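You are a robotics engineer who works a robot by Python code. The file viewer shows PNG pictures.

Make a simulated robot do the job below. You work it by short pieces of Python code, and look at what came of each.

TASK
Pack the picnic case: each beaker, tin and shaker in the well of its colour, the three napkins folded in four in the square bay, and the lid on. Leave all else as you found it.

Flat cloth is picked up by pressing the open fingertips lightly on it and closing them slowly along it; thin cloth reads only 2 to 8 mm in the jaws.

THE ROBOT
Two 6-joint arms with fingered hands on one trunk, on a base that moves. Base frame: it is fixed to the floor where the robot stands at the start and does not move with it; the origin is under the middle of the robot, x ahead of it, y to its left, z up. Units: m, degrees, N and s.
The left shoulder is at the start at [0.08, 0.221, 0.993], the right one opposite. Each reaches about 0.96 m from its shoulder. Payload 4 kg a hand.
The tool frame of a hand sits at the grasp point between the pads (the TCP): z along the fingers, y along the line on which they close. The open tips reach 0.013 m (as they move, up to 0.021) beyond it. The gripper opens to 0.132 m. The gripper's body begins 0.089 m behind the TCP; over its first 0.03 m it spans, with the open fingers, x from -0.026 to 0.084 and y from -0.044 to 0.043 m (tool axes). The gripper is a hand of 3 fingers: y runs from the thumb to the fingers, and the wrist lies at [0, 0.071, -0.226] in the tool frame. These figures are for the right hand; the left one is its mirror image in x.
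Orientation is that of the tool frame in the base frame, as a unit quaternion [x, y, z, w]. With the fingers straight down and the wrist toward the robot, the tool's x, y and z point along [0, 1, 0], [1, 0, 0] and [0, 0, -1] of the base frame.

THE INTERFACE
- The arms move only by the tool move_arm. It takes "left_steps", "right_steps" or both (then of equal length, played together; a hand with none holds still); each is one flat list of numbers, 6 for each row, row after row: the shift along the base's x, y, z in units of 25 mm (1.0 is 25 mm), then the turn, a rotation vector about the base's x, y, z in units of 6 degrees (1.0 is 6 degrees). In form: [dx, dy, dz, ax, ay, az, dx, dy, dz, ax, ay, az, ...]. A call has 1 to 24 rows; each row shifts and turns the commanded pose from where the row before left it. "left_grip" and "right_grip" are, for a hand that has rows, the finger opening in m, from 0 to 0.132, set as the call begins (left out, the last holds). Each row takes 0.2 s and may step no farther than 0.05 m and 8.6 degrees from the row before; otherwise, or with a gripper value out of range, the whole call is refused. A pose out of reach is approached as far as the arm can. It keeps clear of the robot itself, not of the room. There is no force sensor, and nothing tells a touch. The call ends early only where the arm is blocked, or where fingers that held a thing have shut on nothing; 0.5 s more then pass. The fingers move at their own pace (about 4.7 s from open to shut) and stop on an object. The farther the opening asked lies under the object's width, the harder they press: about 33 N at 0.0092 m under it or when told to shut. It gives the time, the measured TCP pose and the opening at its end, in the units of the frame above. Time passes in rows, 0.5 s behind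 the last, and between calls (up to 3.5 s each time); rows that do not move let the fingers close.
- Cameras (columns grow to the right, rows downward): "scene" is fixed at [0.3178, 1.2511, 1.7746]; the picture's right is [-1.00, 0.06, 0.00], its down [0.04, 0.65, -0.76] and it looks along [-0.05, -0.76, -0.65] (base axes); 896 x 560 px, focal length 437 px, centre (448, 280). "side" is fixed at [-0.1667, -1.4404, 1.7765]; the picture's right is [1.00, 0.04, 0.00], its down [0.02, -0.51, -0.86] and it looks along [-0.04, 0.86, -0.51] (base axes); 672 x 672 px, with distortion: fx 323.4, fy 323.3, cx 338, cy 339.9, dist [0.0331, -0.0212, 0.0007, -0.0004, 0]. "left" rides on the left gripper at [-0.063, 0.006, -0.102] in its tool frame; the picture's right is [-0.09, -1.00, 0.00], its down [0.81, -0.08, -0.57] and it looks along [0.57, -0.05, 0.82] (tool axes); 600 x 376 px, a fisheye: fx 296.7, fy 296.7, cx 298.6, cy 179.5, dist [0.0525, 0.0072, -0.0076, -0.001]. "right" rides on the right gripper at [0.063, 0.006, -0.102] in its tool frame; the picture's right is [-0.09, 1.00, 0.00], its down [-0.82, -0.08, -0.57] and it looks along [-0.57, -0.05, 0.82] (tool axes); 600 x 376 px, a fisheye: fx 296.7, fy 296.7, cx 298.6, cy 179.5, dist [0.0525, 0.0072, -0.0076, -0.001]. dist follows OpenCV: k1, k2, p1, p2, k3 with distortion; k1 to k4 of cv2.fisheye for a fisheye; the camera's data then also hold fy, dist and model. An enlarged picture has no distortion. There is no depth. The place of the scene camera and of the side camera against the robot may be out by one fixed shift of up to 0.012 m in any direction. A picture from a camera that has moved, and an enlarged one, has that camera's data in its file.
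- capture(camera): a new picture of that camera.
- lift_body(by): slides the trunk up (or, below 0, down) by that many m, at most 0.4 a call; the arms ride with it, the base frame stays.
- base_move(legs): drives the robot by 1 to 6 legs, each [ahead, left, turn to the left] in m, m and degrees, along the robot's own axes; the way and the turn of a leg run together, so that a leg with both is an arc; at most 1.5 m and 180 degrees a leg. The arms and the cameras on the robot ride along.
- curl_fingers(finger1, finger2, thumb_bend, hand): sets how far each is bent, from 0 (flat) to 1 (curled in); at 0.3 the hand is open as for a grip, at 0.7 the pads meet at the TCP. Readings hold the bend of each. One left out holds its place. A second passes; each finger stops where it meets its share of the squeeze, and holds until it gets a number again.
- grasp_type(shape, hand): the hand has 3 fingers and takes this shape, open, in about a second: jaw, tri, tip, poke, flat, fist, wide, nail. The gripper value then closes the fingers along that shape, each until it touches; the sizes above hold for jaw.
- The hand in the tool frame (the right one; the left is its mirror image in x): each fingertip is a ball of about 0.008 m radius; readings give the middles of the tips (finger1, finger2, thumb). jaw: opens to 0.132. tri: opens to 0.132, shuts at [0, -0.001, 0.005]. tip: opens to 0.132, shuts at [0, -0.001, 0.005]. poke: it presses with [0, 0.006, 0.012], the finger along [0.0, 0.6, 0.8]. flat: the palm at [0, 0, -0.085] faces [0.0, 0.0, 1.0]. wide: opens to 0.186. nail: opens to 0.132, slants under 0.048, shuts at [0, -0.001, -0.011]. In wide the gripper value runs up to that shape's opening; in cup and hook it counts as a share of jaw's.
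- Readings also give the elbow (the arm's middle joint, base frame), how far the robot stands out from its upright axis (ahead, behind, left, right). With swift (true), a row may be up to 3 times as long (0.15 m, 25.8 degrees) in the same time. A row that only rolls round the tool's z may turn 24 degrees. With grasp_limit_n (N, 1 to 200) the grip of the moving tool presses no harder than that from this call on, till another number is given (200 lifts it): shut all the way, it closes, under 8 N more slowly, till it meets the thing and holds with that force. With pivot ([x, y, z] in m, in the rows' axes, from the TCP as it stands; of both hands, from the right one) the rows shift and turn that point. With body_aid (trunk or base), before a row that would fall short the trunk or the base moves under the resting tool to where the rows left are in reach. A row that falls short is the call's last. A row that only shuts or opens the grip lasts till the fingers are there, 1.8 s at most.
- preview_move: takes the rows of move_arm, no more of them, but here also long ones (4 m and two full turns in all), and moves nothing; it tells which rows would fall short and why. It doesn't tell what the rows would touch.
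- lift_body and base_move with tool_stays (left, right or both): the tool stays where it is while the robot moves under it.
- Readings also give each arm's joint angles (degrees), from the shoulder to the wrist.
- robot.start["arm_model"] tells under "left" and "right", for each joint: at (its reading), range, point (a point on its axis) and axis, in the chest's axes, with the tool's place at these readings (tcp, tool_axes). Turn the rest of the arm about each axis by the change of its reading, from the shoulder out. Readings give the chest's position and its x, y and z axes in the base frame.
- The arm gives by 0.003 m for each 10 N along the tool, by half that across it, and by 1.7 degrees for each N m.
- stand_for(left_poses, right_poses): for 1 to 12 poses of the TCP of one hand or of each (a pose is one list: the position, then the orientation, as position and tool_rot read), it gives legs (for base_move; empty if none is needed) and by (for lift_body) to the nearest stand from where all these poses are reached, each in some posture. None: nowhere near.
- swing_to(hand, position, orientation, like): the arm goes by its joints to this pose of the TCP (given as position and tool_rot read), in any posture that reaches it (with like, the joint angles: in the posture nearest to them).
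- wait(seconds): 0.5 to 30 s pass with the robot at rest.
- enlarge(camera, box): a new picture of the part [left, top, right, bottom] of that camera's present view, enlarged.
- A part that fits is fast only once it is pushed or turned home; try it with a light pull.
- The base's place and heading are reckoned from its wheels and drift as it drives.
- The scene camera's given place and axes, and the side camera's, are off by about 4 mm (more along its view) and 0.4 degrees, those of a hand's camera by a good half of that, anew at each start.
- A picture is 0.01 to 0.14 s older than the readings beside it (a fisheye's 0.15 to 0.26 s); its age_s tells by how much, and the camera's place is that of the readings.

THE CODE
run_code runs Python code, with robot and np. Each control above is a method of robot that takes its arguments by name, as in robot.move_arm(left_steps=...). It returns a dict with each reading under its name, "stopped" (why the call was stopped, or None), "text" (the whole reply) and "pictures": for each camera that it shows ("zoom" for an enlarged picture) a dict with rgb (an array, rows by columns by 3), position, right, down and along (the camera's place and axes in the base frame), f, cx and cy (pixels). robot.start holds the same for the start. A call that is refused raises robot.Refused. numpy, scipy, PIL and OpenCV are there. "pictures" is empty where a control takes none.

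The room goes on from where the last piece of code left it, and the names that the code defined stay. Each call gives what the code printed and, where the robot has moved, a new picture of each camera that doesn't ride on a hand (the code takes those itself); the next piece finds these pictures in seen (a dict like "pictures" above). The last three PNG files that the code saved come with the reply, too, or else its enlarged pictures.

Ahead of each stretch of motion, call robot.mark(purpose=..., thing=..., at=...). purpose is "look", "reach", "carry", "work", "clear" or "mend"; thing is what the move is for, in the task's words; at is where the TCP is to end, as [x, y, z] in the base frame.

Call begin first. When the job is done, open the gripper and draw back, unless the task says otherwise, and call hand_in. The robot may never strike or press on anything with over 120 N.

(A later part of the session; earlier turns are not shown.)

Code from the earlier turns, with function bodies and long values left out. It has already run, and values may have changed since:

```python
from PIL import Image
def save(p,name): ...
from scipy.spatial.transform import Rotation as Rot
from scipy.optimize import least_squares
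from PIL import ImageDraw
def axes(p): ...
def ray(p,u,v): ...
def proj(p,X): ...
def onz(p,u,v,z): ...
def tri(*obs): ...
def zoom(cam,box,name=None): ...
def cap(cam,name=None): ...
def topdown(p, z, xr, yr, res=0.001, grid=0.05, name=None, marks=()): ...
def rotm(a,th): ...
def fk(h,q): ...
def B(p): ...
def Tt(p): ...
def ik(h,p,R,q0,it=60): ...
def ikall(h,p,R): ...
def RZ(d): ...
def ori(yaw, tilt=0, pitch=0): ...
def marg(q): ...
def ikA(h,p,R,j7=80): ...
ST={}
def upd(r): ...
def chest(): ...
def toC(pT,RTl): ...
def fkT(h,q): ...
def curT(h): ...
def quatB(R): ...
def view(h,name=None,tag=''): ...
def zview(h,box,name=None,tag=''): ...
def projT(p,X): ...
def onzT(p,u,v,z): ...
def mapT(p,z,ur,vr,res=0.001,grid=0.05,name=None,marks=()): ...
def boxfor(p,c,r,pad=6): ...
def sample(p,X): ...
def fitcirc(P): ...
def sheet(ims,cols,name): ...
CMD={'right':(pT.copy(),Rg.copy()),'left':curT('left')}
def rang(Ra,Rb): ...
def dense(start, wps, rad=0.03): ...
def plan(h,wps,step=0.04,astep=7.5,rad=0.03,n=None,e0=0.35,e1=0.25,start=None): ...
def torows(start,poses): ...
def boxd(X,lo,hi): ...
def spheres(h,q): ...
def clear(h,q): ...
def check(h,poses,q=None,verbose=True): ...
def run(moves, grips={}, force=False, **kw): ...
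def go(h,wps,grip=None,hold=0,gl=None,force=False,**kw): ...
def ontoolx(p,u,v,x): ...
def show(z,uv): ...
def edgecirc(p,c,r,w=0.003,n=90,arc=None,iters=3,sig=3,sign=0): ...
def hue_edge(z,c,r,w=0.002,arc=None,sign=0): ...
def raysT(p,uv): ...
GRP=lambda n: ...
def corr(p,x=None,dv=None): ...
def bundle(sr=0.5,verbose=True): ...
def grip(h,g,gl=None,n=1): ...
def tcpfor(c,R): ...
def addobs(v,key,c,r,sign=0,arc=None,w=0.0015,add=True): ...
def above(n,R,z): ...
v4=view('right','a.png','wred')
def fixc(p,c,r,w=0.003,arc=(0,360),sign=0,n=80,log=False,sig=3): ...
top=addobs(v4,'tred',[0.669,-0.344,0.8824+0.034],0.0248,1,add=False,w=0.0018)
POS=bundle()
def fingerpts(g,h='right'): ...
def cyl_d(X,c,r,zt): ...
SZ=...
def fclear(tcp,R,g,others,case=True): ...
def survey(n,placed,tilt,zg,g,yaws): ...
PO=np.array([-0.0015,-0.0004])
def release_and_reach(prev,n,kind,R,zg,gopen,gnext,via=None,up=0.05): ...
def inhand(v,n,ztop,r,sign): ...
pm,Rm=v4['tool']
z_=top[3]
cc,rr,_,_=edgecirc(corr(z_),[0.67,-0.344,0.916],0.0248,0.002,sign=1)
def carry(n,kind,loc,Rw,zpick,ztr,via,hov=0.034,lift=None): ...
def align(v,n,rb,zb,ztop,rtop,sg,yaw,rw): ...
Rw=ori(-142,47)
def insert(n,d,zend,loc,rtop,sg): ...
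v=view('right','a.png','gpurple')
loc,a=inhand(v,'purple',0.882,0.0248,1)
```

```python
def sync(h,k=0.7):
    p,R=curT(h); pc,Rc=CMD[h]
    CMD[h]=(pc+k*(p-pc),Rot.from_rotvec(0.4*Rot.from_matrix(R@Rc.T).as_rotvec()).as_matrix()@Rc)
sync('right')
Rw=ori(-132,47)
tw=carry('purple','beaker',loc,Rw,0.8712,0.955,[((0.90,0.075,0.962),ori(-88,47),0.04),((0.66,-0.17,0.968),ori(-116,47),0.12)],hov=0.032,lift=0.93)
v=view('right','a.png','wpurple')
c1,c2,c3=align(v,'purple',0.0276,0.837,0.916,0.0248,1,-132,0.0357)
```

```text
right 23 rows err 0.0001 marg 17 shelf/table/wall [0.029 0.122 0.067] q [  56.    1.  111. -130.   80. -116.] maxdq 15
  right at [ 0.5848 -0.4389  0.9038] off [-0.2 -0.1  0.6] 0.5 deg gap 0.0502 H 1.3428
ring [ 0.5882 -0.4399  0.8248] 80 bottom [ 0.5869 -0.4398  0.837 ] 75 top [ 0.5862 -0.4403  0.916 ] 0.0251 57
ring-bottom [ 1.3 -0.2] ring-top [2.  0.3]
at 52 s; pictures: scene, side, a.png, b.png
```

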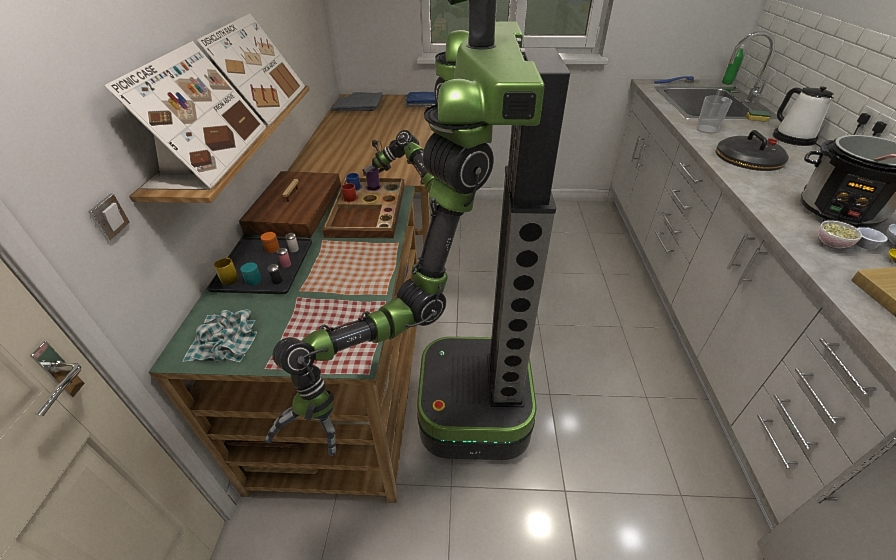

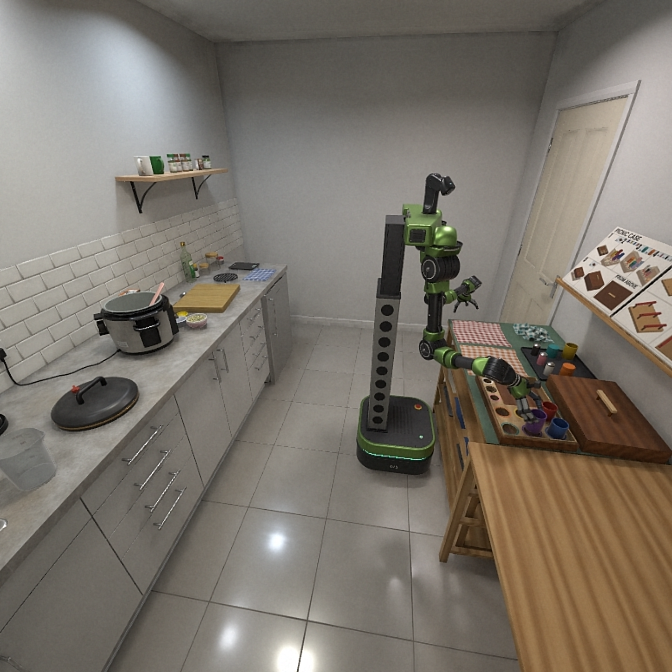

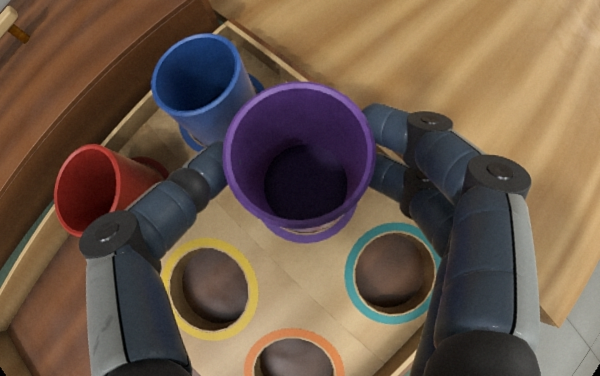

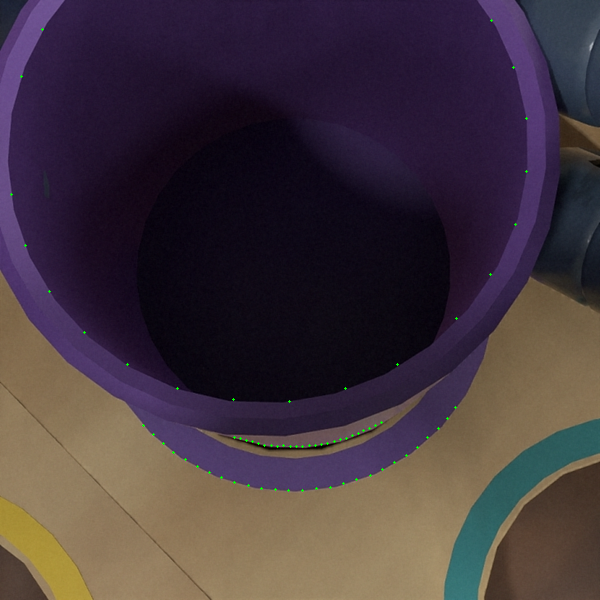

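```python
insert('purple',(0.0015,0.0),0.8708,loc,0.0248,1)
tg=release_and_reach('purple beaker','yellow','beaker',ori(-80,47),0.866,0.065,0.068,via=[((0.70,-0.17,0.95),ori(-112,47),0.1)])
grip('right',0.0,12)
v=view('right','a.png','gyellow')
loc,a=inhand(v,'yellow',0.882,0.0248,1); a[2].save('b.png')
```

```text
right 5 rows err 0.0001 marg 34 shelf/table/wall [0.3   0.106 0.451] q [  56.   -0.  106. -129.   76. -120.] maxdq 1
  right at [ 0.5867 -0.4394  0.8717] off [ 0.3 -0.6  0.9] 0.5 deg gap 0.0502 H 1.3428
tpurple [ 0.5879 -0.4404  0.885 ] 0.0248 90
dz 0.0009 r 0.0248 shift [-0.9  0.6  0. ]
  right gap 0.064 [[0.0128, 0.0407, 0.0051], [-0.012, 0.0401, 0.0053], [-0.0001, -0.0406, 0.0042]] off [ 0.2 -0.5  0.9]
right 24 rows err 0.0000 marg 20 shelf/table/wall [0.033 0.105 0.067] q [ -13.   50.   27. -122.   46. -135.] maxdq 14
  right at [0.9743 0.1753 0.8706] off [ 0.  -0.3  1.2] 0.4 deg gap 0.0671 H 1.3428
  right gap 0.0502 [[0.0122, 0.0327, 0.0053], [-0.0117, 0.0325, 0.005], [0.0, -0.0334, 0.0043]] off [-0.2 -0.2  0.8]
tyellow [0.9784 0.1771 0.882 ] 0.0247 90
in hand [ 0.0117 -0.0009 -0.0047] offset [0.8 0.9]
at 63 s; pictures: scene, side, a.png, b.png
```

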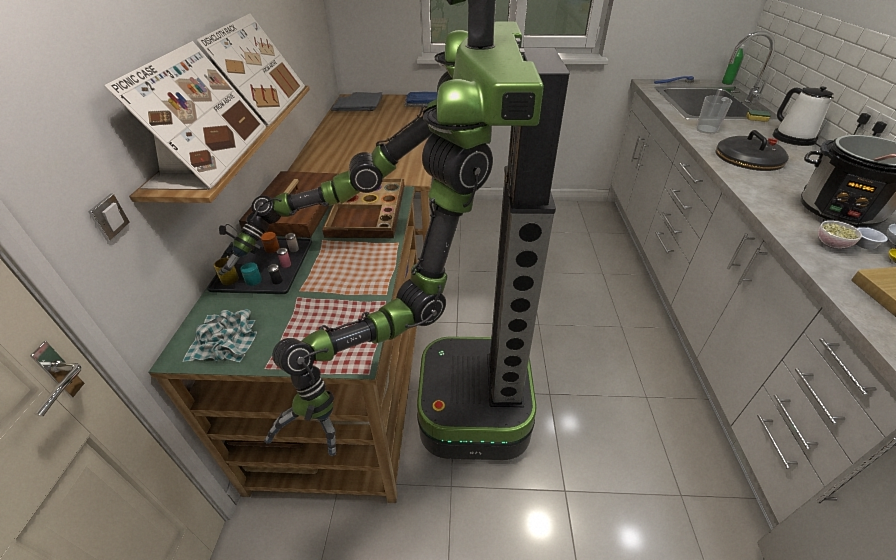

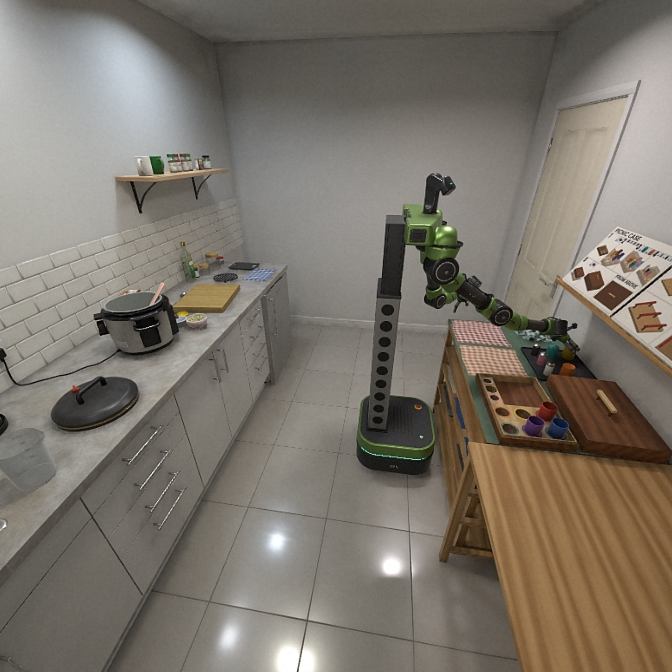

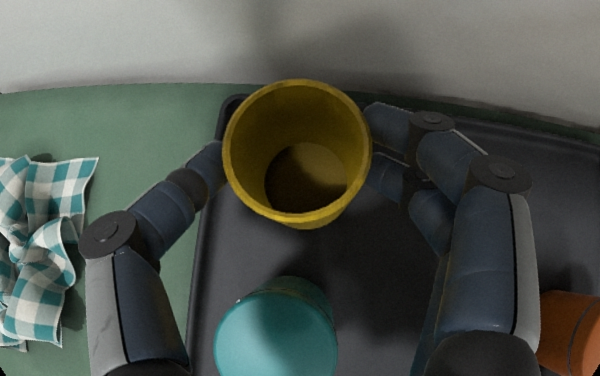

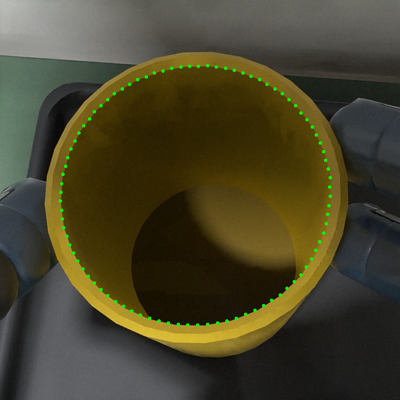

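```python
sync('right')
Rw=ori(-130,47)
tw=carry('yellow','beaker',loc,Rw,0.8718,0.950,[((0.91,0.10,0.963),ori(-90,47),0.04),((0.66,-0.15,0.965),ori(-116,47),0.12)],hov=0.032,lift=0.942)
v=view('right','a.png','wyellow')
c1,c2,c3=align(v,'yellow',0.0276,0.837,0.916,0.0248,1,-130,0.0357)
```

```text
right 22 rows err 0.0001 marg 14 shelf/table/wall [0.016 0.123 0.067] q [  47.  -10.  122. -133.   75. -112.] maxdq 13
  right at [ 0.5821 -0.3431  0.9038] off [-0.2 -1.   0. ] 0.4 deg gap 0.0502 H 1.3428
ring [ 0.5877 -0.3445  0.8248] 80 bottom [ 0.5859 -0.3462  0.837 ] 80 top [ 0.5848 -0.3454  0.916 ] 0.0247 60
ring-bottom [1.8 1.7] ring-top [2.9 0.8]
at 68 s; pictures: scene, side, a.png, b.png
```

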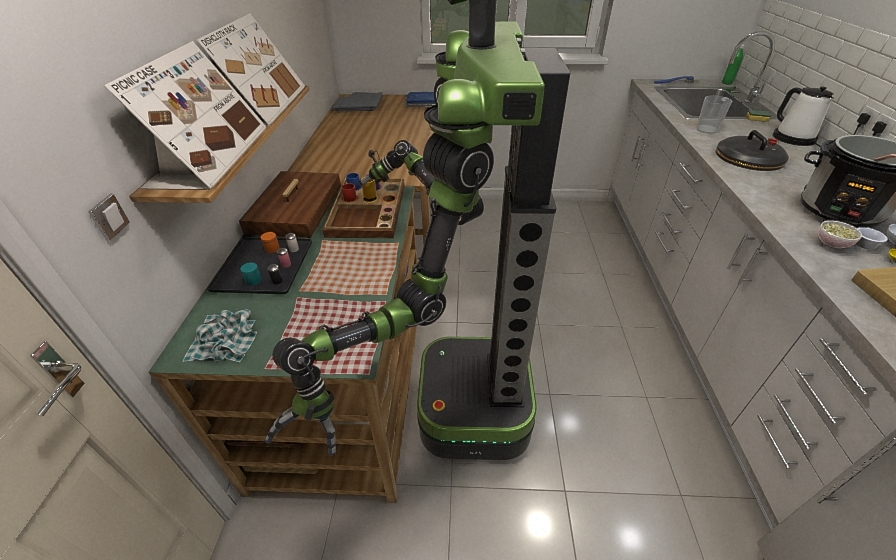

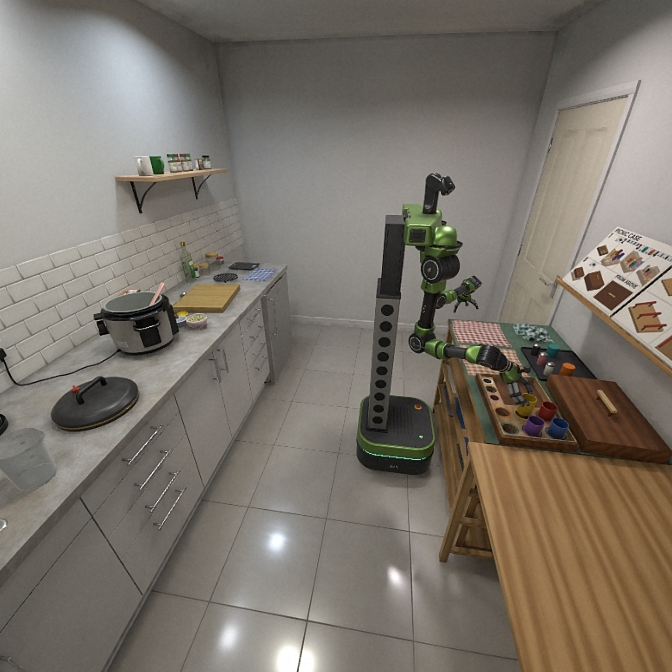

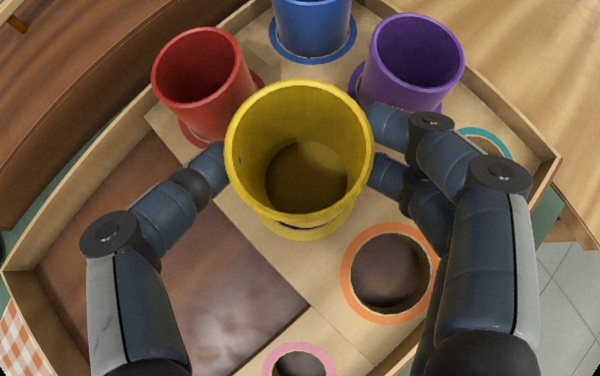

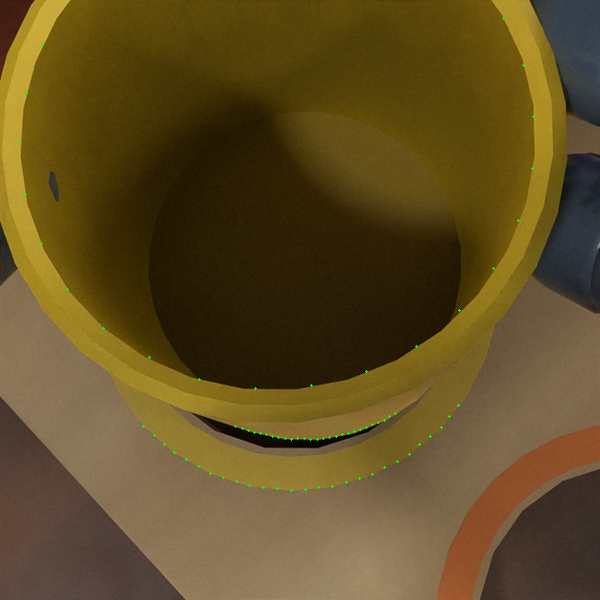

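```python
vin=insert('yellow',(0.0021,0.0015),0.8715,loc,0.0248,1); save(vin,'a.png')
H0=ST['chest position'][2]
def withH(H): ST['chest position']=list(ST['chest position'][:2])+[H]
bk=['red','blue','purple','yellow']
for H in (1.40,1.44):
    withH(H); print('H',H)
    for tl in (10,20):
        survey('teal',bk,tl,0.860,0.061,[-100,-110,-120,-130,-140,-150]); survey('orange',bk+['teal'],tl,0.860,0.061,[-100,-110,-120,-130,-140,-150])
        for n in ('teal','orange'):
            for dz,du in ((0,0),(0.045,0)):
                R=ori(-90,tl); print('   pick',n,tl,dz,end=' '); check('right',[(tcpfor(np.r_[POS['t'+n][:2],0.857+dz],R),R)])
    for tl in (0,10):
        survey('pink',bk+['teal','orange'],tl,0.860,0.044,[-110,-120,-130,-140,-150,-160]); survey('black',['pink'],tl,0.860,0.044,[-110,-120,-130,-140,-150,-160]); survey('white',['black'],tl,0.860,0.044,[-110,-120,-130,-140,-150,-160])
withH(H0)
zoom('scene',[235,225,305,295],'b.png');
```

```text
right 5 rows err 0.0001 marg 26 shelf/table/wall [0.302 0.107 0.454] q [  47.  -11.  117. -132.   71. -116.] maxdq 1
  right at [ 0.5843 -0.3407  0.8715] off [-0.1 -0.   0. ] 0.2 deg gap 0.0502 H 1.3428
tyellow [ 0.5872 -0.343   0.8833] 0.0248 90
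dz 0.0000 r 0.0248 shift [-1.2 -0.   0. ]
H 1.4
teal ['red', 'blue', 'purple', 'yellow'] 10 [(-100, 'rim', 9.5, -1), (-110, 'rim', 9.7, -1), (-120, 'rim', 7.1, -1), (-130, 'rim', 6.0, 0), (-140, 'rim', 5.9, 6), (-150, 'rim', 5.9, 13)]
orange ['red', 'blue', 'purple', 'yellow', 'teal'] 10 [(-100, 'rim', 13.1, -1), (-110, 'rim', 9.2, -1), (-120, 'rim', 6.8, -1), (-130, 'rim', 5.9, 3), (-140, 'rim', 5.9, 9), (-150, 'rim', 5.9, 15)]
   pick teal 10 0 right 1 rows err 0.0334 marg 17 shelf/table/wall [-0.014  0.142  0.091] q [ -15.   56.   19. -140.   61.  -93.] maxdq 0
   pick teal 10 0.045 right 1 rows err 0.0129 marg 18 shelf/table/wall [-0.037  0.181  0.076] q [ -15.   58.   20. -140.   64.  -91.] maxdq 0
   pick orange 10 0 right 1 rows err 0.0463 marg 11 shelf/table/wall [-0.034  0.134  0.072] q [   1.   58.   13. -137.   68. -110.] maxdq 0
   pick orange 10 0.045 right 1 rows err 0.0000 marg 25 shelf/table/wall [-0.043  0.177  0.068] q [   1.   51.   35. -139.   79.  -99.] maxdq 0
teal ['red', 'blue', 'purple', 'yellow'] 20 [(-100, 'rim', 7.4, -1), (-110, 'rim', 8.2, -1), (-120, 'rim', 5.1, 0), (-130, 'rim', 3.6, 7), (-140, 'rim', 3.4, 14), (-150, 'rim', 3.4, 20)]
orange ['red', 'blue', 'purple', 'yellow', 'teal'] 20 [(-100, 'rim', 12.0, -1), (-110, 'rim', 7.6, -1), (-120, 'rim', 4.7, 3), (-130, 'rim', 3.5, 10), (-140, 'rim', 3.4, 17), (-150, 'rim', 3.4, 20)]
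   pick teal 20 0 right 1 rows err 0.0001 marg 17 shelf/table/wall [0.016 0.127 0.088] q [ -16.   54.   19. -136.   52. -103.] maxdq 0
   pick teal 20 0.045 right 1 rows err 0.0000 marg 22 shelf/table/wall [-0.006  0.172  0.088] q [ -16.   47.   40. -142.   62.  -92.] maxdq 0
   pick orange 20 0 right 1 rows err 0.0001 marg 27 shelf/table/wall [0.018 0.127 0.09 ] q [   1.   42.   43. -137.   71. -107.] maxdq 0
   pick orange 20 0.045 right 1 rows err 0.0000 marg 25 shelf/table/wall [-0.008  0.172  0.09 ] q [   1.   40.   53. -139.   77. -101.] maxdq 0
pink ['red', 'blue', 'purple', 'yellow', 'teal', 'orange'] 0 [(-110, 'rim', 9.3, -1), (-120, 'rim', 8.6, -1), (-130, 'rim', 8.5, 0), (-140, 'rim', 8.5, 6), (-150, 'rim', 8.5, 12), (-160, 'rim', 8.5, 18)]
black ['pink'] 0 [(-110, 'pink', -5.7, -1), (-120, 'pink', -5.0, -1), (-130, 'pink', -0.6, 5), (-140, 'pink', 5.8, 11), (-150, 'rim', 8.5, 16), (-160, 'rim', 8.5, 14)]
white ['black'] 0 [(-110, 'black', -5.7, -1), (-120, 'black', -4.9, 5), (-130, 'black', -0.4, 11), (-140, 'black', 6.0, 13), (-150, 'rim', 8.5, 12), (-160, 'rim', 8.5, 8)]
pink ['red', 'blue', 'purple', 'yellow', 'teal', 'orange'] 10 [(-110, 'rim', 6.8, -1), (-120, 'rim', 6.0, 1), (-130, 'rim', 5.9, 8), (-140, 'rim', 5.9, 14), (-150, 'rim', 5.9, 16), (-160, 'rim', 5.9, 12)]
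black ['pink'] 10 [(-110, 'pink', -4.7, 0), (-120, 'pink', -2.6, 7), (-130, 'pink', 1.9, 13), (-140, 'rim', 5.9, 13), (-150, 'rim', 5.9, 11), (-160, 'rim', 5.9, 6)]
white ['black'] 10 [(-110, 'black', -4.5, 7), (-120, 'black', -2.4, 11), (-130, 'black', 2.1, 10), (-140, 'rim', 5.9, 9), (-150, 'rim', 5.9, 6), (-160, 'rim', 5.9, -1)]
H 1.44
teal ['red', 'blue', 'purple', 'yellow'] 10 [(-100, 'rim', 9.5, -1), (-110, 'rim', 9.7, -1), (-120, 'rim', 7.1, -1), (-130, 'rim', 6.0, 5), (-140, 'rim', 5.9, 11), (-150, 'rim', 5.9, 17)]
orange ['red', 'blue', 'purple', 'yellow', 'teal'] 10 [(-100, 'rim', 13.1, -1), (-110, 'rim', 9.2, -1), (-120, 'rim', 6.8, 1), (-130, 'rim', 5.9, 7), (-140, 'rim', 5.9, 14), (-150, 'rim', 5.9, 20)]
   pick teal 10 0 right 1 rows err 0.0535 marg 17 shelf/table/wall [-0.002  0.15   0.104] q [ -15.   53.   19. -141.   58.  -94.] maxdq 0
   pick teal 10 0.045 right 1 rows err 0.0310 marg 17 shelf/table/wall [-0.034  0.186  0.089] q [ -15.   56.   19. -140.   61.  -93.] maxdq 0
   pick orange 10 0 right 1 rows err 0.0254 marg 0 shelf/table/wall [-0.016  0.142  0.091] q [   1.   60.    2. -135.   62. -115.] maxdq 0
   pick orange 10 0.045 right 1 rows err 0.0056 marg 13 shelf/table/wall [-0.043  0.178  0.07 ] q [   1.   57.   15. -137.   69. -109.] maxdq 0
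teal ['red', 'blue', 'purple', 'yellow'] 20 [(-100, 'rim', 7.4, -1), (-110, 'rim', 8.2, -1), (-120, 'rim', 5.1, 4), (-130, 'rim', 3.6, 11), (-140, 'rim', 3.4, 18), (-150, 'rim', 3.4, 23)]
orange ['red', 'blue', 'purple', 'yellow', 'teal'] 20 [(-100, 'rim', 12.0, -1), (-110, 'rim', 7.6, 0), (-120, 'rim', 4.7, 7), (-130, 'rim', 3.5, 15), (-140, 'rim', 3.4, 23), (-150, 'rim', 3.4, 20)]
   pick teal 20 0 right 1 rows err 0.0244 marg 17 shelf/table/wall [0.029 0.134 0.103] q [ -16.   51.   19. -137.   49. -103.] maxdq 0
   pick teal 20 0.045 right 1 rows err 0.0000 marg 22 shelf/table/wall [-0.009  0.172  0.088] q [ -16.   52.   24. -137.   54. -101.] maxdq 0
   pick orange 20 0 right 1 rows err 0.0000 marg 25 shelf/table/wall [0.018 0.127 0.09 ] q [   1.   46.   27. -134.   63. -116.] maxdq 0
   pick orange 20 0.045 right 1 rows err 0.0000 marg 27 shelf/table/wall [-0.009  0.172  0.09 ] q [   1.   41.   44. -137.   72. -106.] maxdq 0
pink ['red', 'blue', 'purple', 'yellow', 'teal', 'orange'] 0 [(-110, 'rim', 9.3, -1), (-120, 'rim', 8.6, -1), (-130, 'rim', 8.5, 5), (-140, 'rim', 8.5, 11), (-150, 'rim', 8.5, 17), (-160, 'rim', 8.5, 18)]
black ['pink'] 0 [(-110, 'pink', -5.7, -1), (-120, 'pink', -5.0, 4), (-130, 'pink', -0.6, 10), (-140, 'pink', 5.8, 17), (-150, 'rim', 8.5, 19), (-160, 'rim', 8.5, 14)]
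white ['black'] 0 [(-110, 'black', -5.7, 4), (-120, 'black', -4.9, 10), (-130, 'black', -0.4, 17), (-140, 'black', 6.0, 18), (-150, 'rim', 8.5, 14), (-160, 'rim', 8.5, 9)]
pink ['red', 'blue', 'purple', 'yellow', 'teal', 'orange'] 10 [(-110, 'rim', 6.8, -1), (-120, 'rim', 6.0, 6), (-130, 'rim', 5.9, 13), (-140, 'rim', 5.9, 20), (-150, 'rim', 5.9, 18), (-160, 'rim', 5.9, 12)]
black ['pink'] 10 [(-110, 'pink', -4.7, 5), (-120, 'pink', -2.6, 12), (-130, 'pink', 1.9, 19), (-140, 'rim', 5.9, 18), (-150, 'rim', 5.9, 13), (-160, 'rim', 5.9, 7)]
white ['black'] 10 [(-110, 'black', -4.5, 12), (-120, 'black', -2.4, 17), (-130, 'black', 2.1, 16), (-140, 'rim', 5.9, 13), (-150, 'rim', 5.9, 6), (-160, 'rim', 5.9, -1)]
at 70 s; pictures: scene, side, a.png, b.png
```

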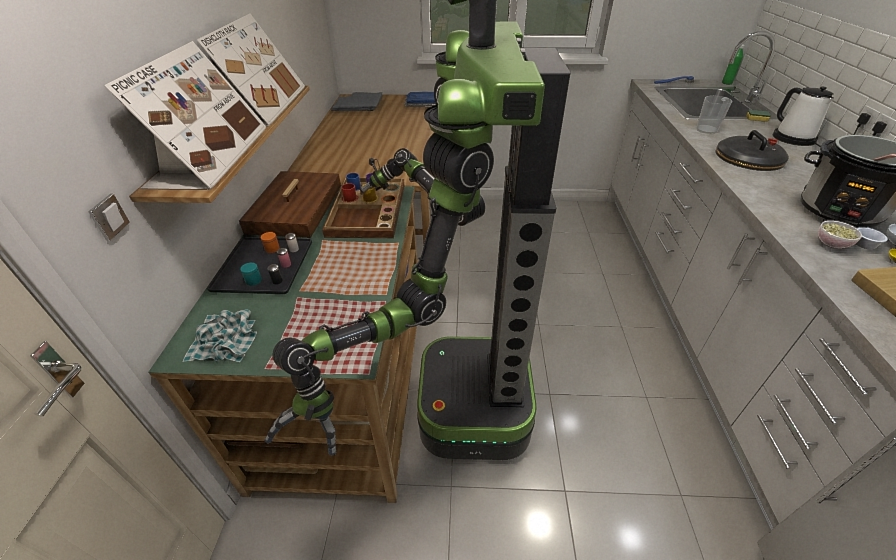

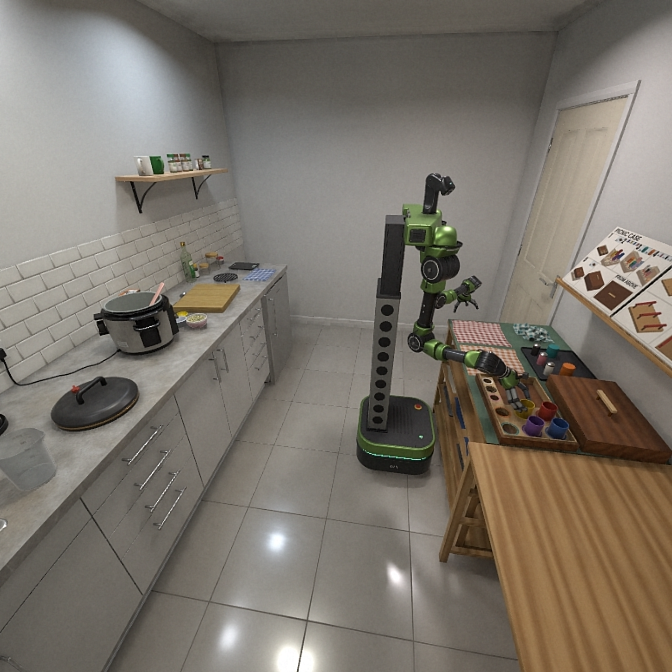

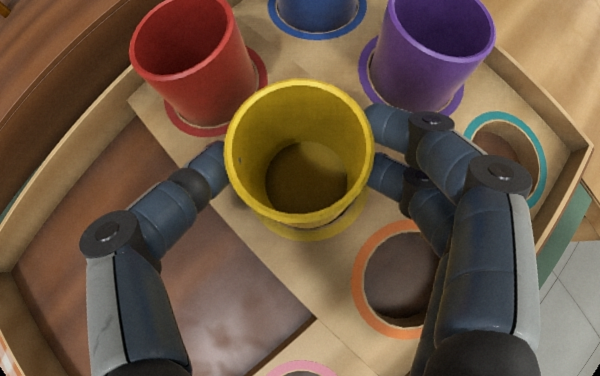

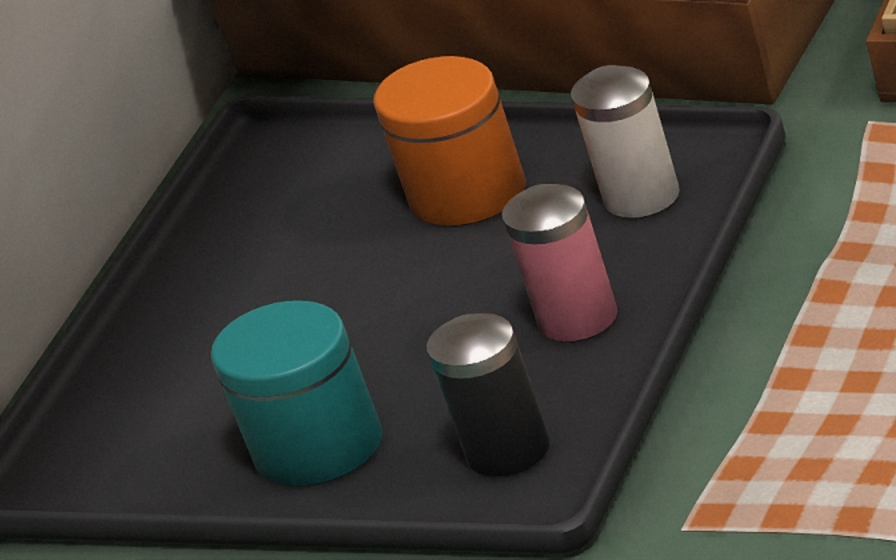

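```python
p,Rp=CMD['right']
robot.mark(purpose='clear',thing='yellow beaker',at=B(p+[0,0,0.057]).tolist())
grip('right',0.065)
def lift(by):
    H0=ST['chest position'][2]; upd(robot.lift_body(by=by)); d=ST['chest position'][2]-H0
    for h in CMD: CMD[h]=(CMD[h][0]+[0,0,d],CMD[h][1]); print(h,'off',((curT(h)[0]-CMD[h][0])*1000).round(1))
lift(0.057)
sync('right')
Rt=ori(-100,26)
tg=tcpfor(np.r_[POS['tteal'][:2]+PO,0.8565],Rt)
wps=[((0.70,-0.12,0.935),ori(-114,36),0.1),(tg+[-0.035,-0.02,0.062],Rt,0.02),(tg+[-0.003,0,0.035],Rt,0.02),(tg,Rt)]
ps=plan('right',wps,e1=0.2); check('right',ps)
print(min(fclear(p,R,0.066,{k:POS['t'+k] for k in ['orange','pink','black','white','teal']},False)[::-1] for p,R in ps))
robot.mark(purpose='reach',thing='teal tin',at=B(tg).tolist())
run({'right':ps},{'right':0.066})
grip('right',0.0,14)
v=view('right','a.png','gteal')
loc,a=inhand(v,'teal',0.8663,0.0256,0); a[2].save('b.png')
```

```text
right gap 0.064 [[0.0119, 0.0406, 0.0051], [-0.0124, 0.0393, 0.0055], [-0.0003, -0.0408, 0.0045]] off [-0.  -0.5 -0.1]
right off [-0.3 -0.3 -1.5]
left off [-0.5  0.  -1.2]
right 19 rows err 0.0001 marg 10 shelf/table/wall [0.043 0.121 0.104] q [ -18.   42.   40. -146.   46.  -87.] maxdq 12
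(np.float64(5.7), 'teal')
right 19 rows err 0.0001 marg 10 shelf/table/wall [0.043 0.121 0.104] q [ -18.   42.   40. -146.   46.  -87.] maxdq 12
  right at [0.8939 0.177  0.8617] off [ 0.2 -0.3  0.7] 0.4 deg gap 0.0647 H 1.3999
  right gap 0.046 [[0.0119, 0.0297, 0.0048], [-0.0115, 0.0313, 0.0047], [0.0001, -0.0314, 0.003]] off [-0.  -0.4  0.3]
tteal [0.8967 0.1759 0.8663] 0.0254 80
in hand [ 0.0049  0.0005 -0.0032] offset [ 0.8 -0.6]
at 79 s; pictures: scene, side, a.png, b.png
```

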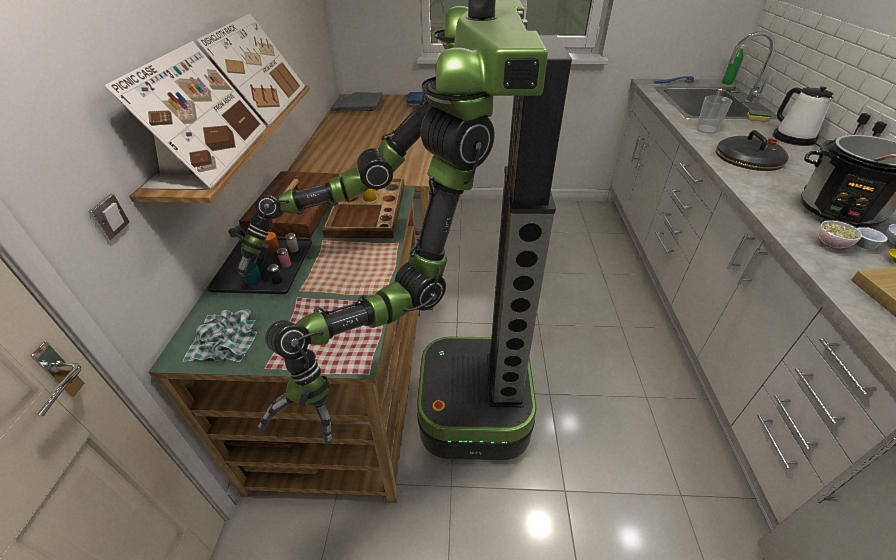

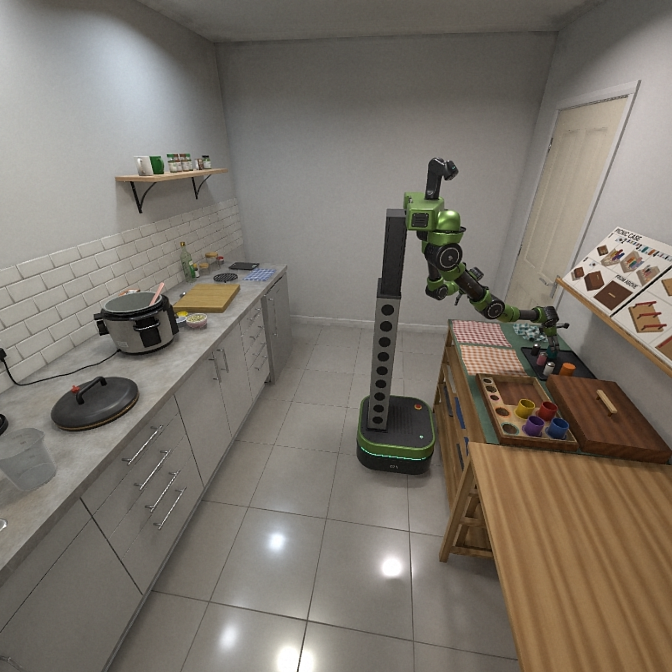

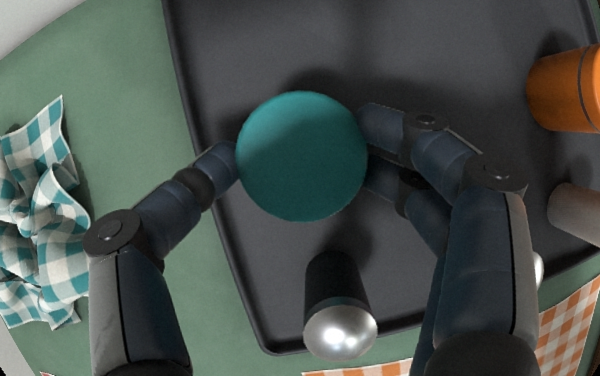

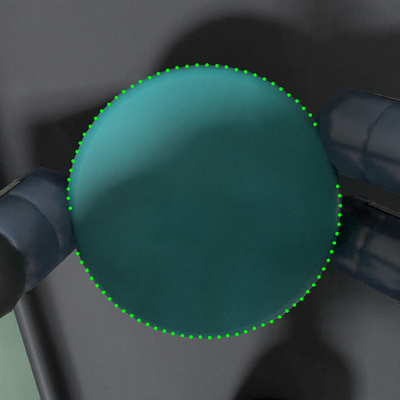

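```python
def carry2(n,kind,loc,Rw,zend,wps,ztr,hov=0.03,dry=False):
    t=np.r_[POS['w'+n][:2]-(Rw@loc)[:2],zend]
    ps=plan('right',wps+[(np.r_[t[:2],ztr],Rw,0.025),(t+[0,0,hov],Rw)])
    if dry: check('right',ps); return ps
    robot.mark(purpose='carry',thing=n+' '+kind,at=B(t).tolist())
    run({'right':ps}); return t
def loadclear(ps,loc,h,r,others):
    m=(9,None)
    P=np.array([p+R@loc for p,R in ps]); P=np.concatenate([np.linspace(a,b,5) for a,b in zip(P[:-1],P[1:])])
    for n,c in others.items():
        dr=np.linalg.norm(P[:,:2]-c[:2],axis=1)-r-SZ[n][0]; dz=P[:,2]-h-SZ[n][1]
        d=np.maximum(dr,dz).min()
        if d<m[0]: m=(round(float(d),4),n)
    return m
p,R=CMD['right']; Rw=ori(-137,26)
wps=[(p+[-0.012,0,0.072],R,0.02),((0.80,0.11,0.955),ori(-102,26),0.04),((0.58,-0.2,0.96),ori(-130,26),0.1)]
ps=carry2('teal','tin',loc,Rw,0.8645,wps,0.95,dry=True)
oth={**{k:POS['t'+k] for k in ['orange','pink','black','white']},**{k:POS['w'+k] for k in bk}}
print(loadclear(ps,loc,0.064,0.026,oth))
tw=carry2('teal','tin',loc,Rw,0.8645,wps,0.95)
v=view('right','a.png','wteal')
zoom('side',[495,400,555,460],'c.png');
```

```text
right 24 rows err 0.0001 marg 9 shelf/table/wall [0.035 0.139 0.107] q [  63.    2.  106. -135.   94. -106.] maxdq 12
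(0.0079, 'black')
right 24 rows err 0.0001 marg 9 shelf/table/wall [0.035 0.139 0.107] q [  63.    2.  106. -135.   94. -106.] maxdq 12
  right at [ 0.5029 -0.4397  0.8949] off [-0.5 -1.4  0.4] 0.2 deg gap 0.0458 H 1.3999
at 84 s; pictures: scene, side, a.png, c.png
```

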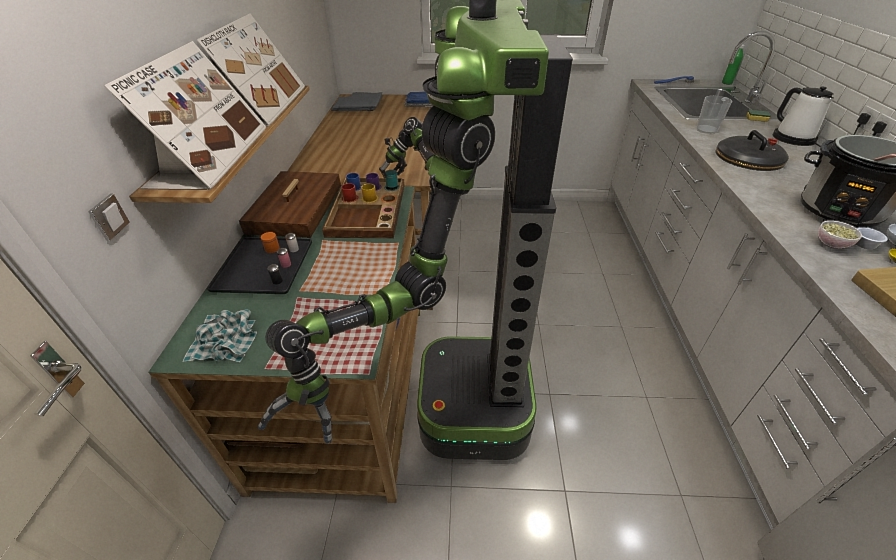

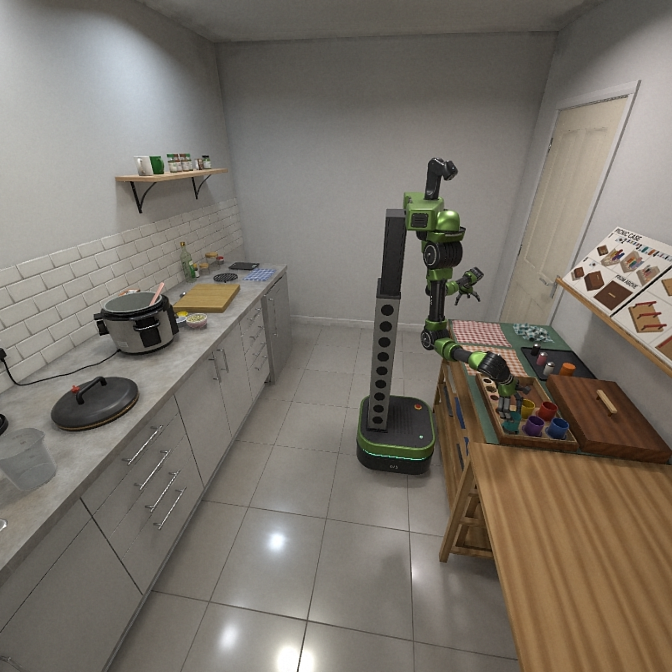

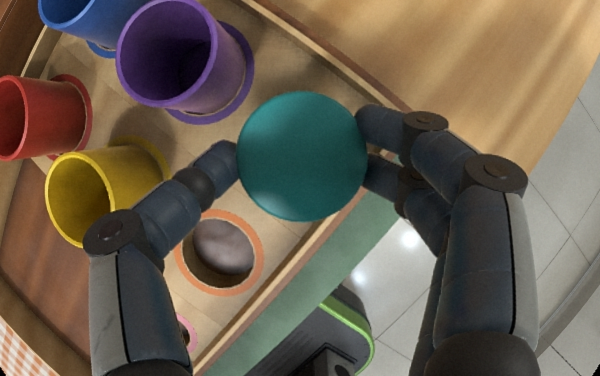

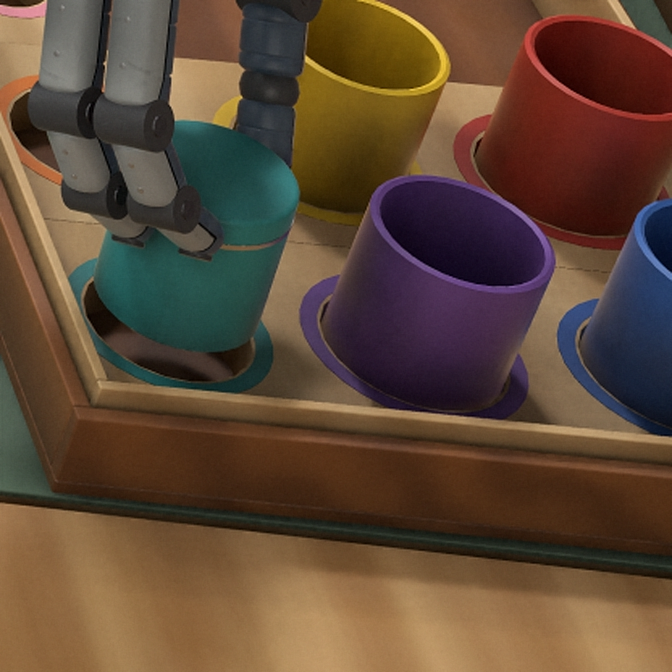

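```python
RR=dict(red=.0357,blue=.0357,yellow=.0357,purple=.0357,orange=.0338,teal=.0338,pink=.0247,black=.0247,white=.0247)
def align2(v,n,refs,loc,rtop):
    ims=[]; D=[]
    for k,arc in refs:
        z=zview('right',boxfor(corr(v),POS['w'+k],RR[k]+0.008),tag=v['tag'])
        c,uv,m=fixc(corr(z),POS['w'+k],RR[k],0.003,arc); D.append((c-POS['w'+k])[:2]); print(k,(D[-1]*1000).round(1),m); ims.append(show(z,uv))
    pm,Rm=v['tool']; a=addobs(v,'t'+n,pm+Rm@loc,rtop,0,add=False,w=0.0022); ims.append(a[2]); sheet(ims,len(ims),'b.png')
    d=POS['w'+n][:2]+np.mean(D,0)-a[0][:2]; print('correction',(d*1000).round(1)); return d,a[0]
d,ctop=align2(v,'teal',[('orange',(100,330)),('purple',(170,300))],loc,0.0255)
# cross-check the tin's axis with the side and scene cameras, offset by the ring seen in each
def overlay(cam,box,n,ctop,h,r,refs,name):
    z=zoom(cam,box); D=[]
    for k,arc in refs:
        c=POS['w'+k].copy(); best=None
        for du in np.arange(-0.016,0.017,0.004):
            for dv in np.arange(-0.02,0.021,0.004):
                try: cc,uv,m=fixc(z,c+[du,dv,0],RR[k],0.003,arc,n=40)
                except Exception: continue
                if best is None or m>best[0]: best=(m,cc)
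        D.append(best[1]-c); print(cam,k,best[0],(D[-1]*1000).round(1))
    D=np.mean(D,0); I=Image.fromarray(z['rgb']); dr=ImageDraw.Draw(I); a=np.linspace(0,2*np.pi,60); C=np.stack([np.cos(a),np.sin(a),0*a],1)
    for cc,rr,col in [(ctop,r,(0,255,0)),(ctop-[0,0,h],r,(255,255,0)),(POS['w'+n],RR[n],(255,0,255))]:
        for u_,v_ in projT(z,cc+D+rr*C): dr.ellipse([u_-1,v_-1,u_+1,v_+1],fill=col)
    I.save(name); return D
DS=overlay('side',[495,400,555,460],'teal',ctop,0.063,0.0258,[('purple',(60,300))],'c.png')
```

```text
orange [ 1.9 -0.1] 76
purple [ 1.7 -0.3] 77
tteal [ 0.5041 -0.4421  0.8999] 0.0254 84
correction [2.8 1. ]
side purple 34 [10.1 11.4  0. ]
at 84 s; pictures: b.png, c.png
```

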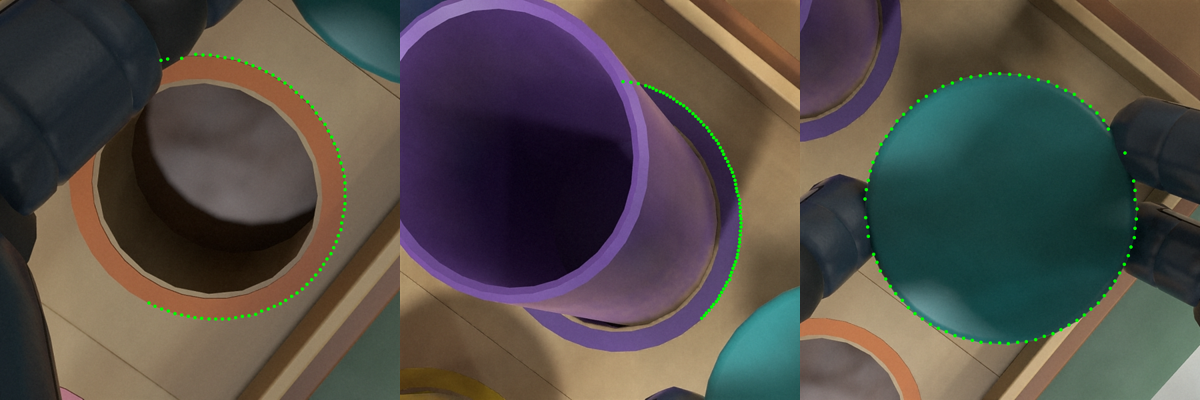

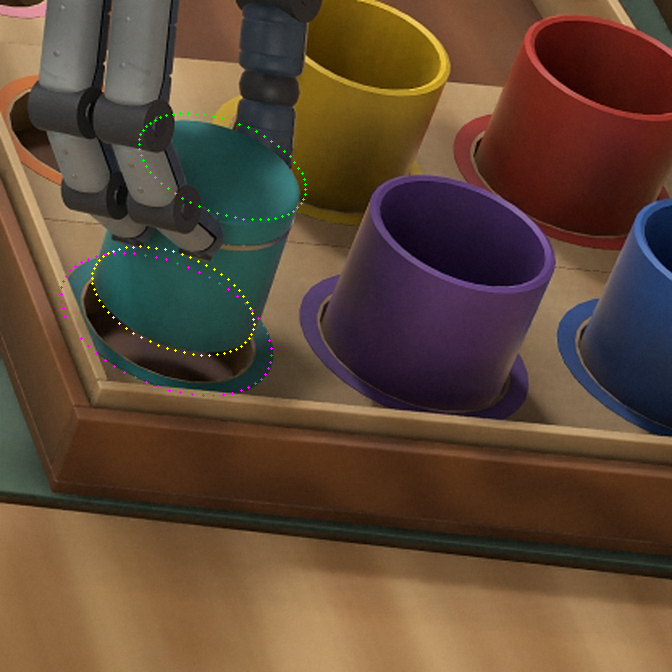

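```python
zA=zoom('side',[496,408,526,438],'a.png'); zB=zoom('scene',[374,166,410,194],'b.png')
def regring(z,k,arcs,rng=0.016):
    c=POS['w'+k].copy(); best=None
    a=np.radians(np.concatenate([np.linspace(*x,30) for x in arcs])); C=np.stack([np.cos(a),np.sin(a),0*a],1)
    def score(d):
        X=c+[d[0],d[1],0]
        A=sample(z,X+(RR[k]-0.0007)*C); Bq=sample(z,X+(RR[k]+0.0007)*C)
        return np.nanmean(np.minimum(np.linalg.norm(A-Bq,axis=1),70))
    G=[(score((du,dv)),du,dv) for du in np.arange(-rng,rng,0.0005) for dv in np.arange(-rng,rng,0.0005)]
    s,du,dv=max(G)
    G=[(score((du+a_,dv+b_)),du+a_,dv+b_) for a_ in np.arange(-6e-4,6e-4,1e-4) for b_ in np.arange(-6e-4,6e-4,1e-4)]
    s,du,dv=max(G); return np.array([du,dv,0]),s
DA,s1=regring(zA,'teal',[(-110,-10),(130,200)]); DB,s2=regring(zB,'teal',[(0,180)])
print(DA,s1,DB,s2)
```

```text
[0.0115 0.013  0.    ] 47.04888947064274 [-0.003   0.0044  0.    ] 59.907101233619485
at 84 s; pictures: a.png, b.png
```

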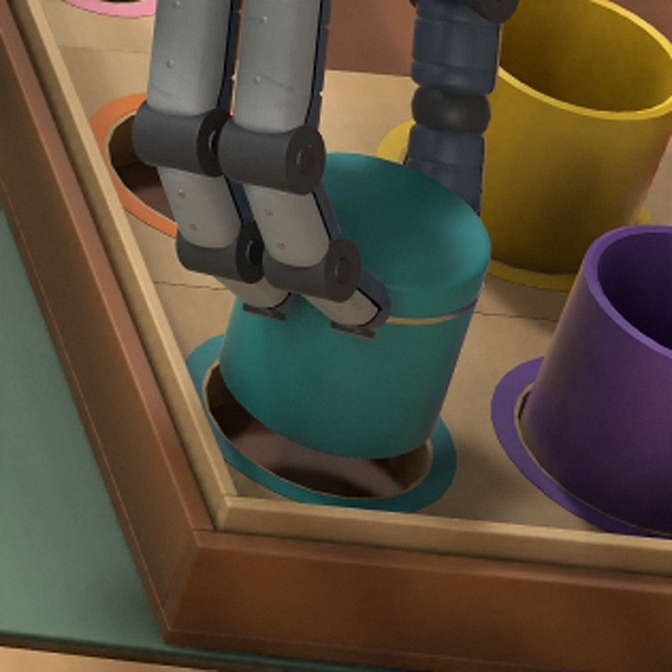

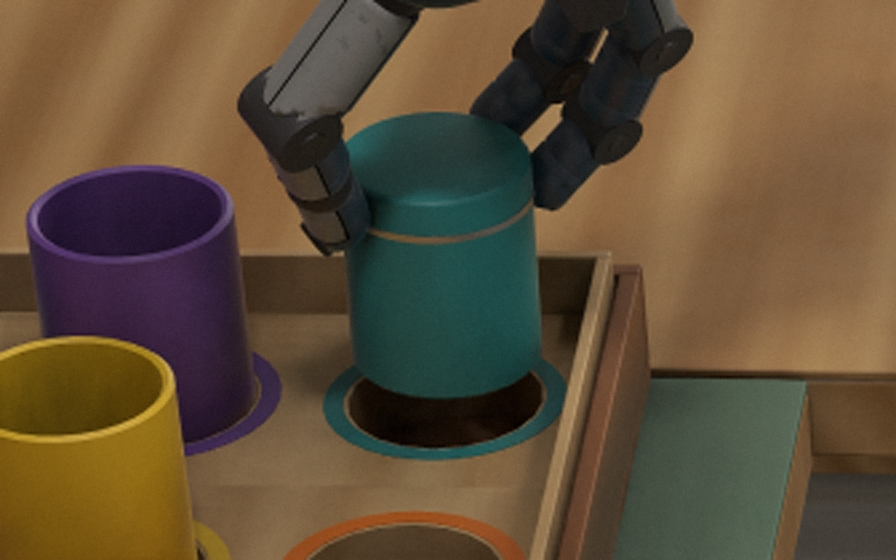

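```python
def bottomfit(views,c0,r,sign=-1):
    # views: (picture, offset, arc); returns the bottom centre in the wells' frame
    pts=[]
    for z,D,arc in views:
        c,uv,k=fixc(z,np.array(c0)+D,r,0.004,arc,sign=sign,sig=5); pts.append(uv); print('  single',((c-D-c0)*1000).round(1),k)
    def res(x):
        out=[]
        for (z,D,arc),uv in zip(views,pts):
            O,Dd=raysT(z,uv); P=O+Dd*((x[2]-O[2])/Dd[:,2:])-D; out.append(np.linalg.norm(P[:,:2]-x[:2],axis=1)-r)
        return np.concatenate(out)
    s=least_squares(res,c0,x_scale=0.001); return s.x
for r_ in (0.025,0.0258):
    cb=bottomfit([(zA,DA,(-160,-70)),(zB,DB,(45,150))],np.r_[POS['wteal'][:2],0.838],r_); print(r_,cb,'well-bottom',((POS['wteal']-cb)[:2]*1000).round(1))
```

```text
single [-0.1 -2.4  0. ] 47
  single [-2.2 -1.1  0. ] 80
0.025 [ 0.5038 -0.4426  0.8376] well-bottom [1.3 1.7]
  single [-2.7 -2.3  0. ] 36
  single [-2.  -2.1  0. ] 80
0.0258 [ 0.5029 -0.4432  0.8379] well-bottom [2.2 2.3]
at 84 s; pictures: none, as the robot has not moved
```

```python
vin=insert('teal',(0.0021,0.0017),0.8645,loc,0.0254,0); zoom('scene',[374,166,410,194],'c.png')
sync('right')
p,Rp=CMD['right']
robot.mark(purpose='clear',thing='teal tin',at=B(p+[0,0,0.06]).tolist())
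grip('right',0.060)
Rt=ori(-100,26)
tg=tcpfor(np.r_[POS['torange'][:2]+PO*0.5,0.8560],Rt)
ps=plan('right',[(p+[0,0,0.07],Rp,0.025),((0.66,-0.17,0.935),ori(-118,26),0.1),(tg+[-0.035,-0.02,0.06],Rt,0.02),(tg+[-0.003,0,0.035],Rt,0.02),(tg,Rt)],e1=0.2)
print(min(fclear(p,R,0.065,{**{k:POS['t'+k] for k in ['orange','pink','black','white']},**{k:POS['w'+k] for k in bk}},False)[::-1] for p,R in ps))
robot.mark(purpose='reach',thing='orange tin',at=B(tg).tolist())
run({'right':ps},{'right':0.065})
grip('right',0.0,14)
v=view('right','a.png','gorange')
loc,a=inhand(v,'orange',0.8663,0.0256,0); a[2].save('b.png')
```

```text
right 5 rows err 0.0001 marg 22 shelf/table/wall [0.344 0.125 0.499] q [  62.    1.  102. -135.   90. -109.] maxdq 1
  right at [ 0.5051 -0.4377  0.8644] off [-0.4 -1.  -0.1] 0.1 deg gap 0.0458 H 1.3999
tteal [ 0.5063 -0.4401  0.8694] 0.0254 82
dz -0.0001 r 0.0254 shift [-0.5  0.1  0. ]
  right gap 0.0592 [[0.0128, 0.0368, 0.0048], [-0.0118, 0.0369, 0.0056], [0.0006, -0.0389, 0.0041]] off [-0.1 -0.2  0.2]
(np.float64(5.5), 'orange')
right 20 rows err 0.0000 marg 18 shelf/table/wall [0.039 0.121 0.106] q [  -1.   34.   55. -140.   62.  -99.] maxdq 10
  right at [ 0.8921 -0.0015  0.86  ] off [-0.1  0.1 -0.5] 0.2 deg gap 0.064 H 1.3999
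  right gap 0.0462 [[0.0123, 0.0295, 0.0045], [-0.011, 0.0309, 0.0054], [0.0005, -0.0309, 0.0029]] off [-0.3  0.2 -0.7]
torange [ 0.8951 -0.0022  0.8663] 0.0254 81
in hand [ 0.0057  0.0003 -0.0045] offset [ 0.9 -0.4]
at 93 s; pictures: scene, side, c.png, a.png, b.png
```

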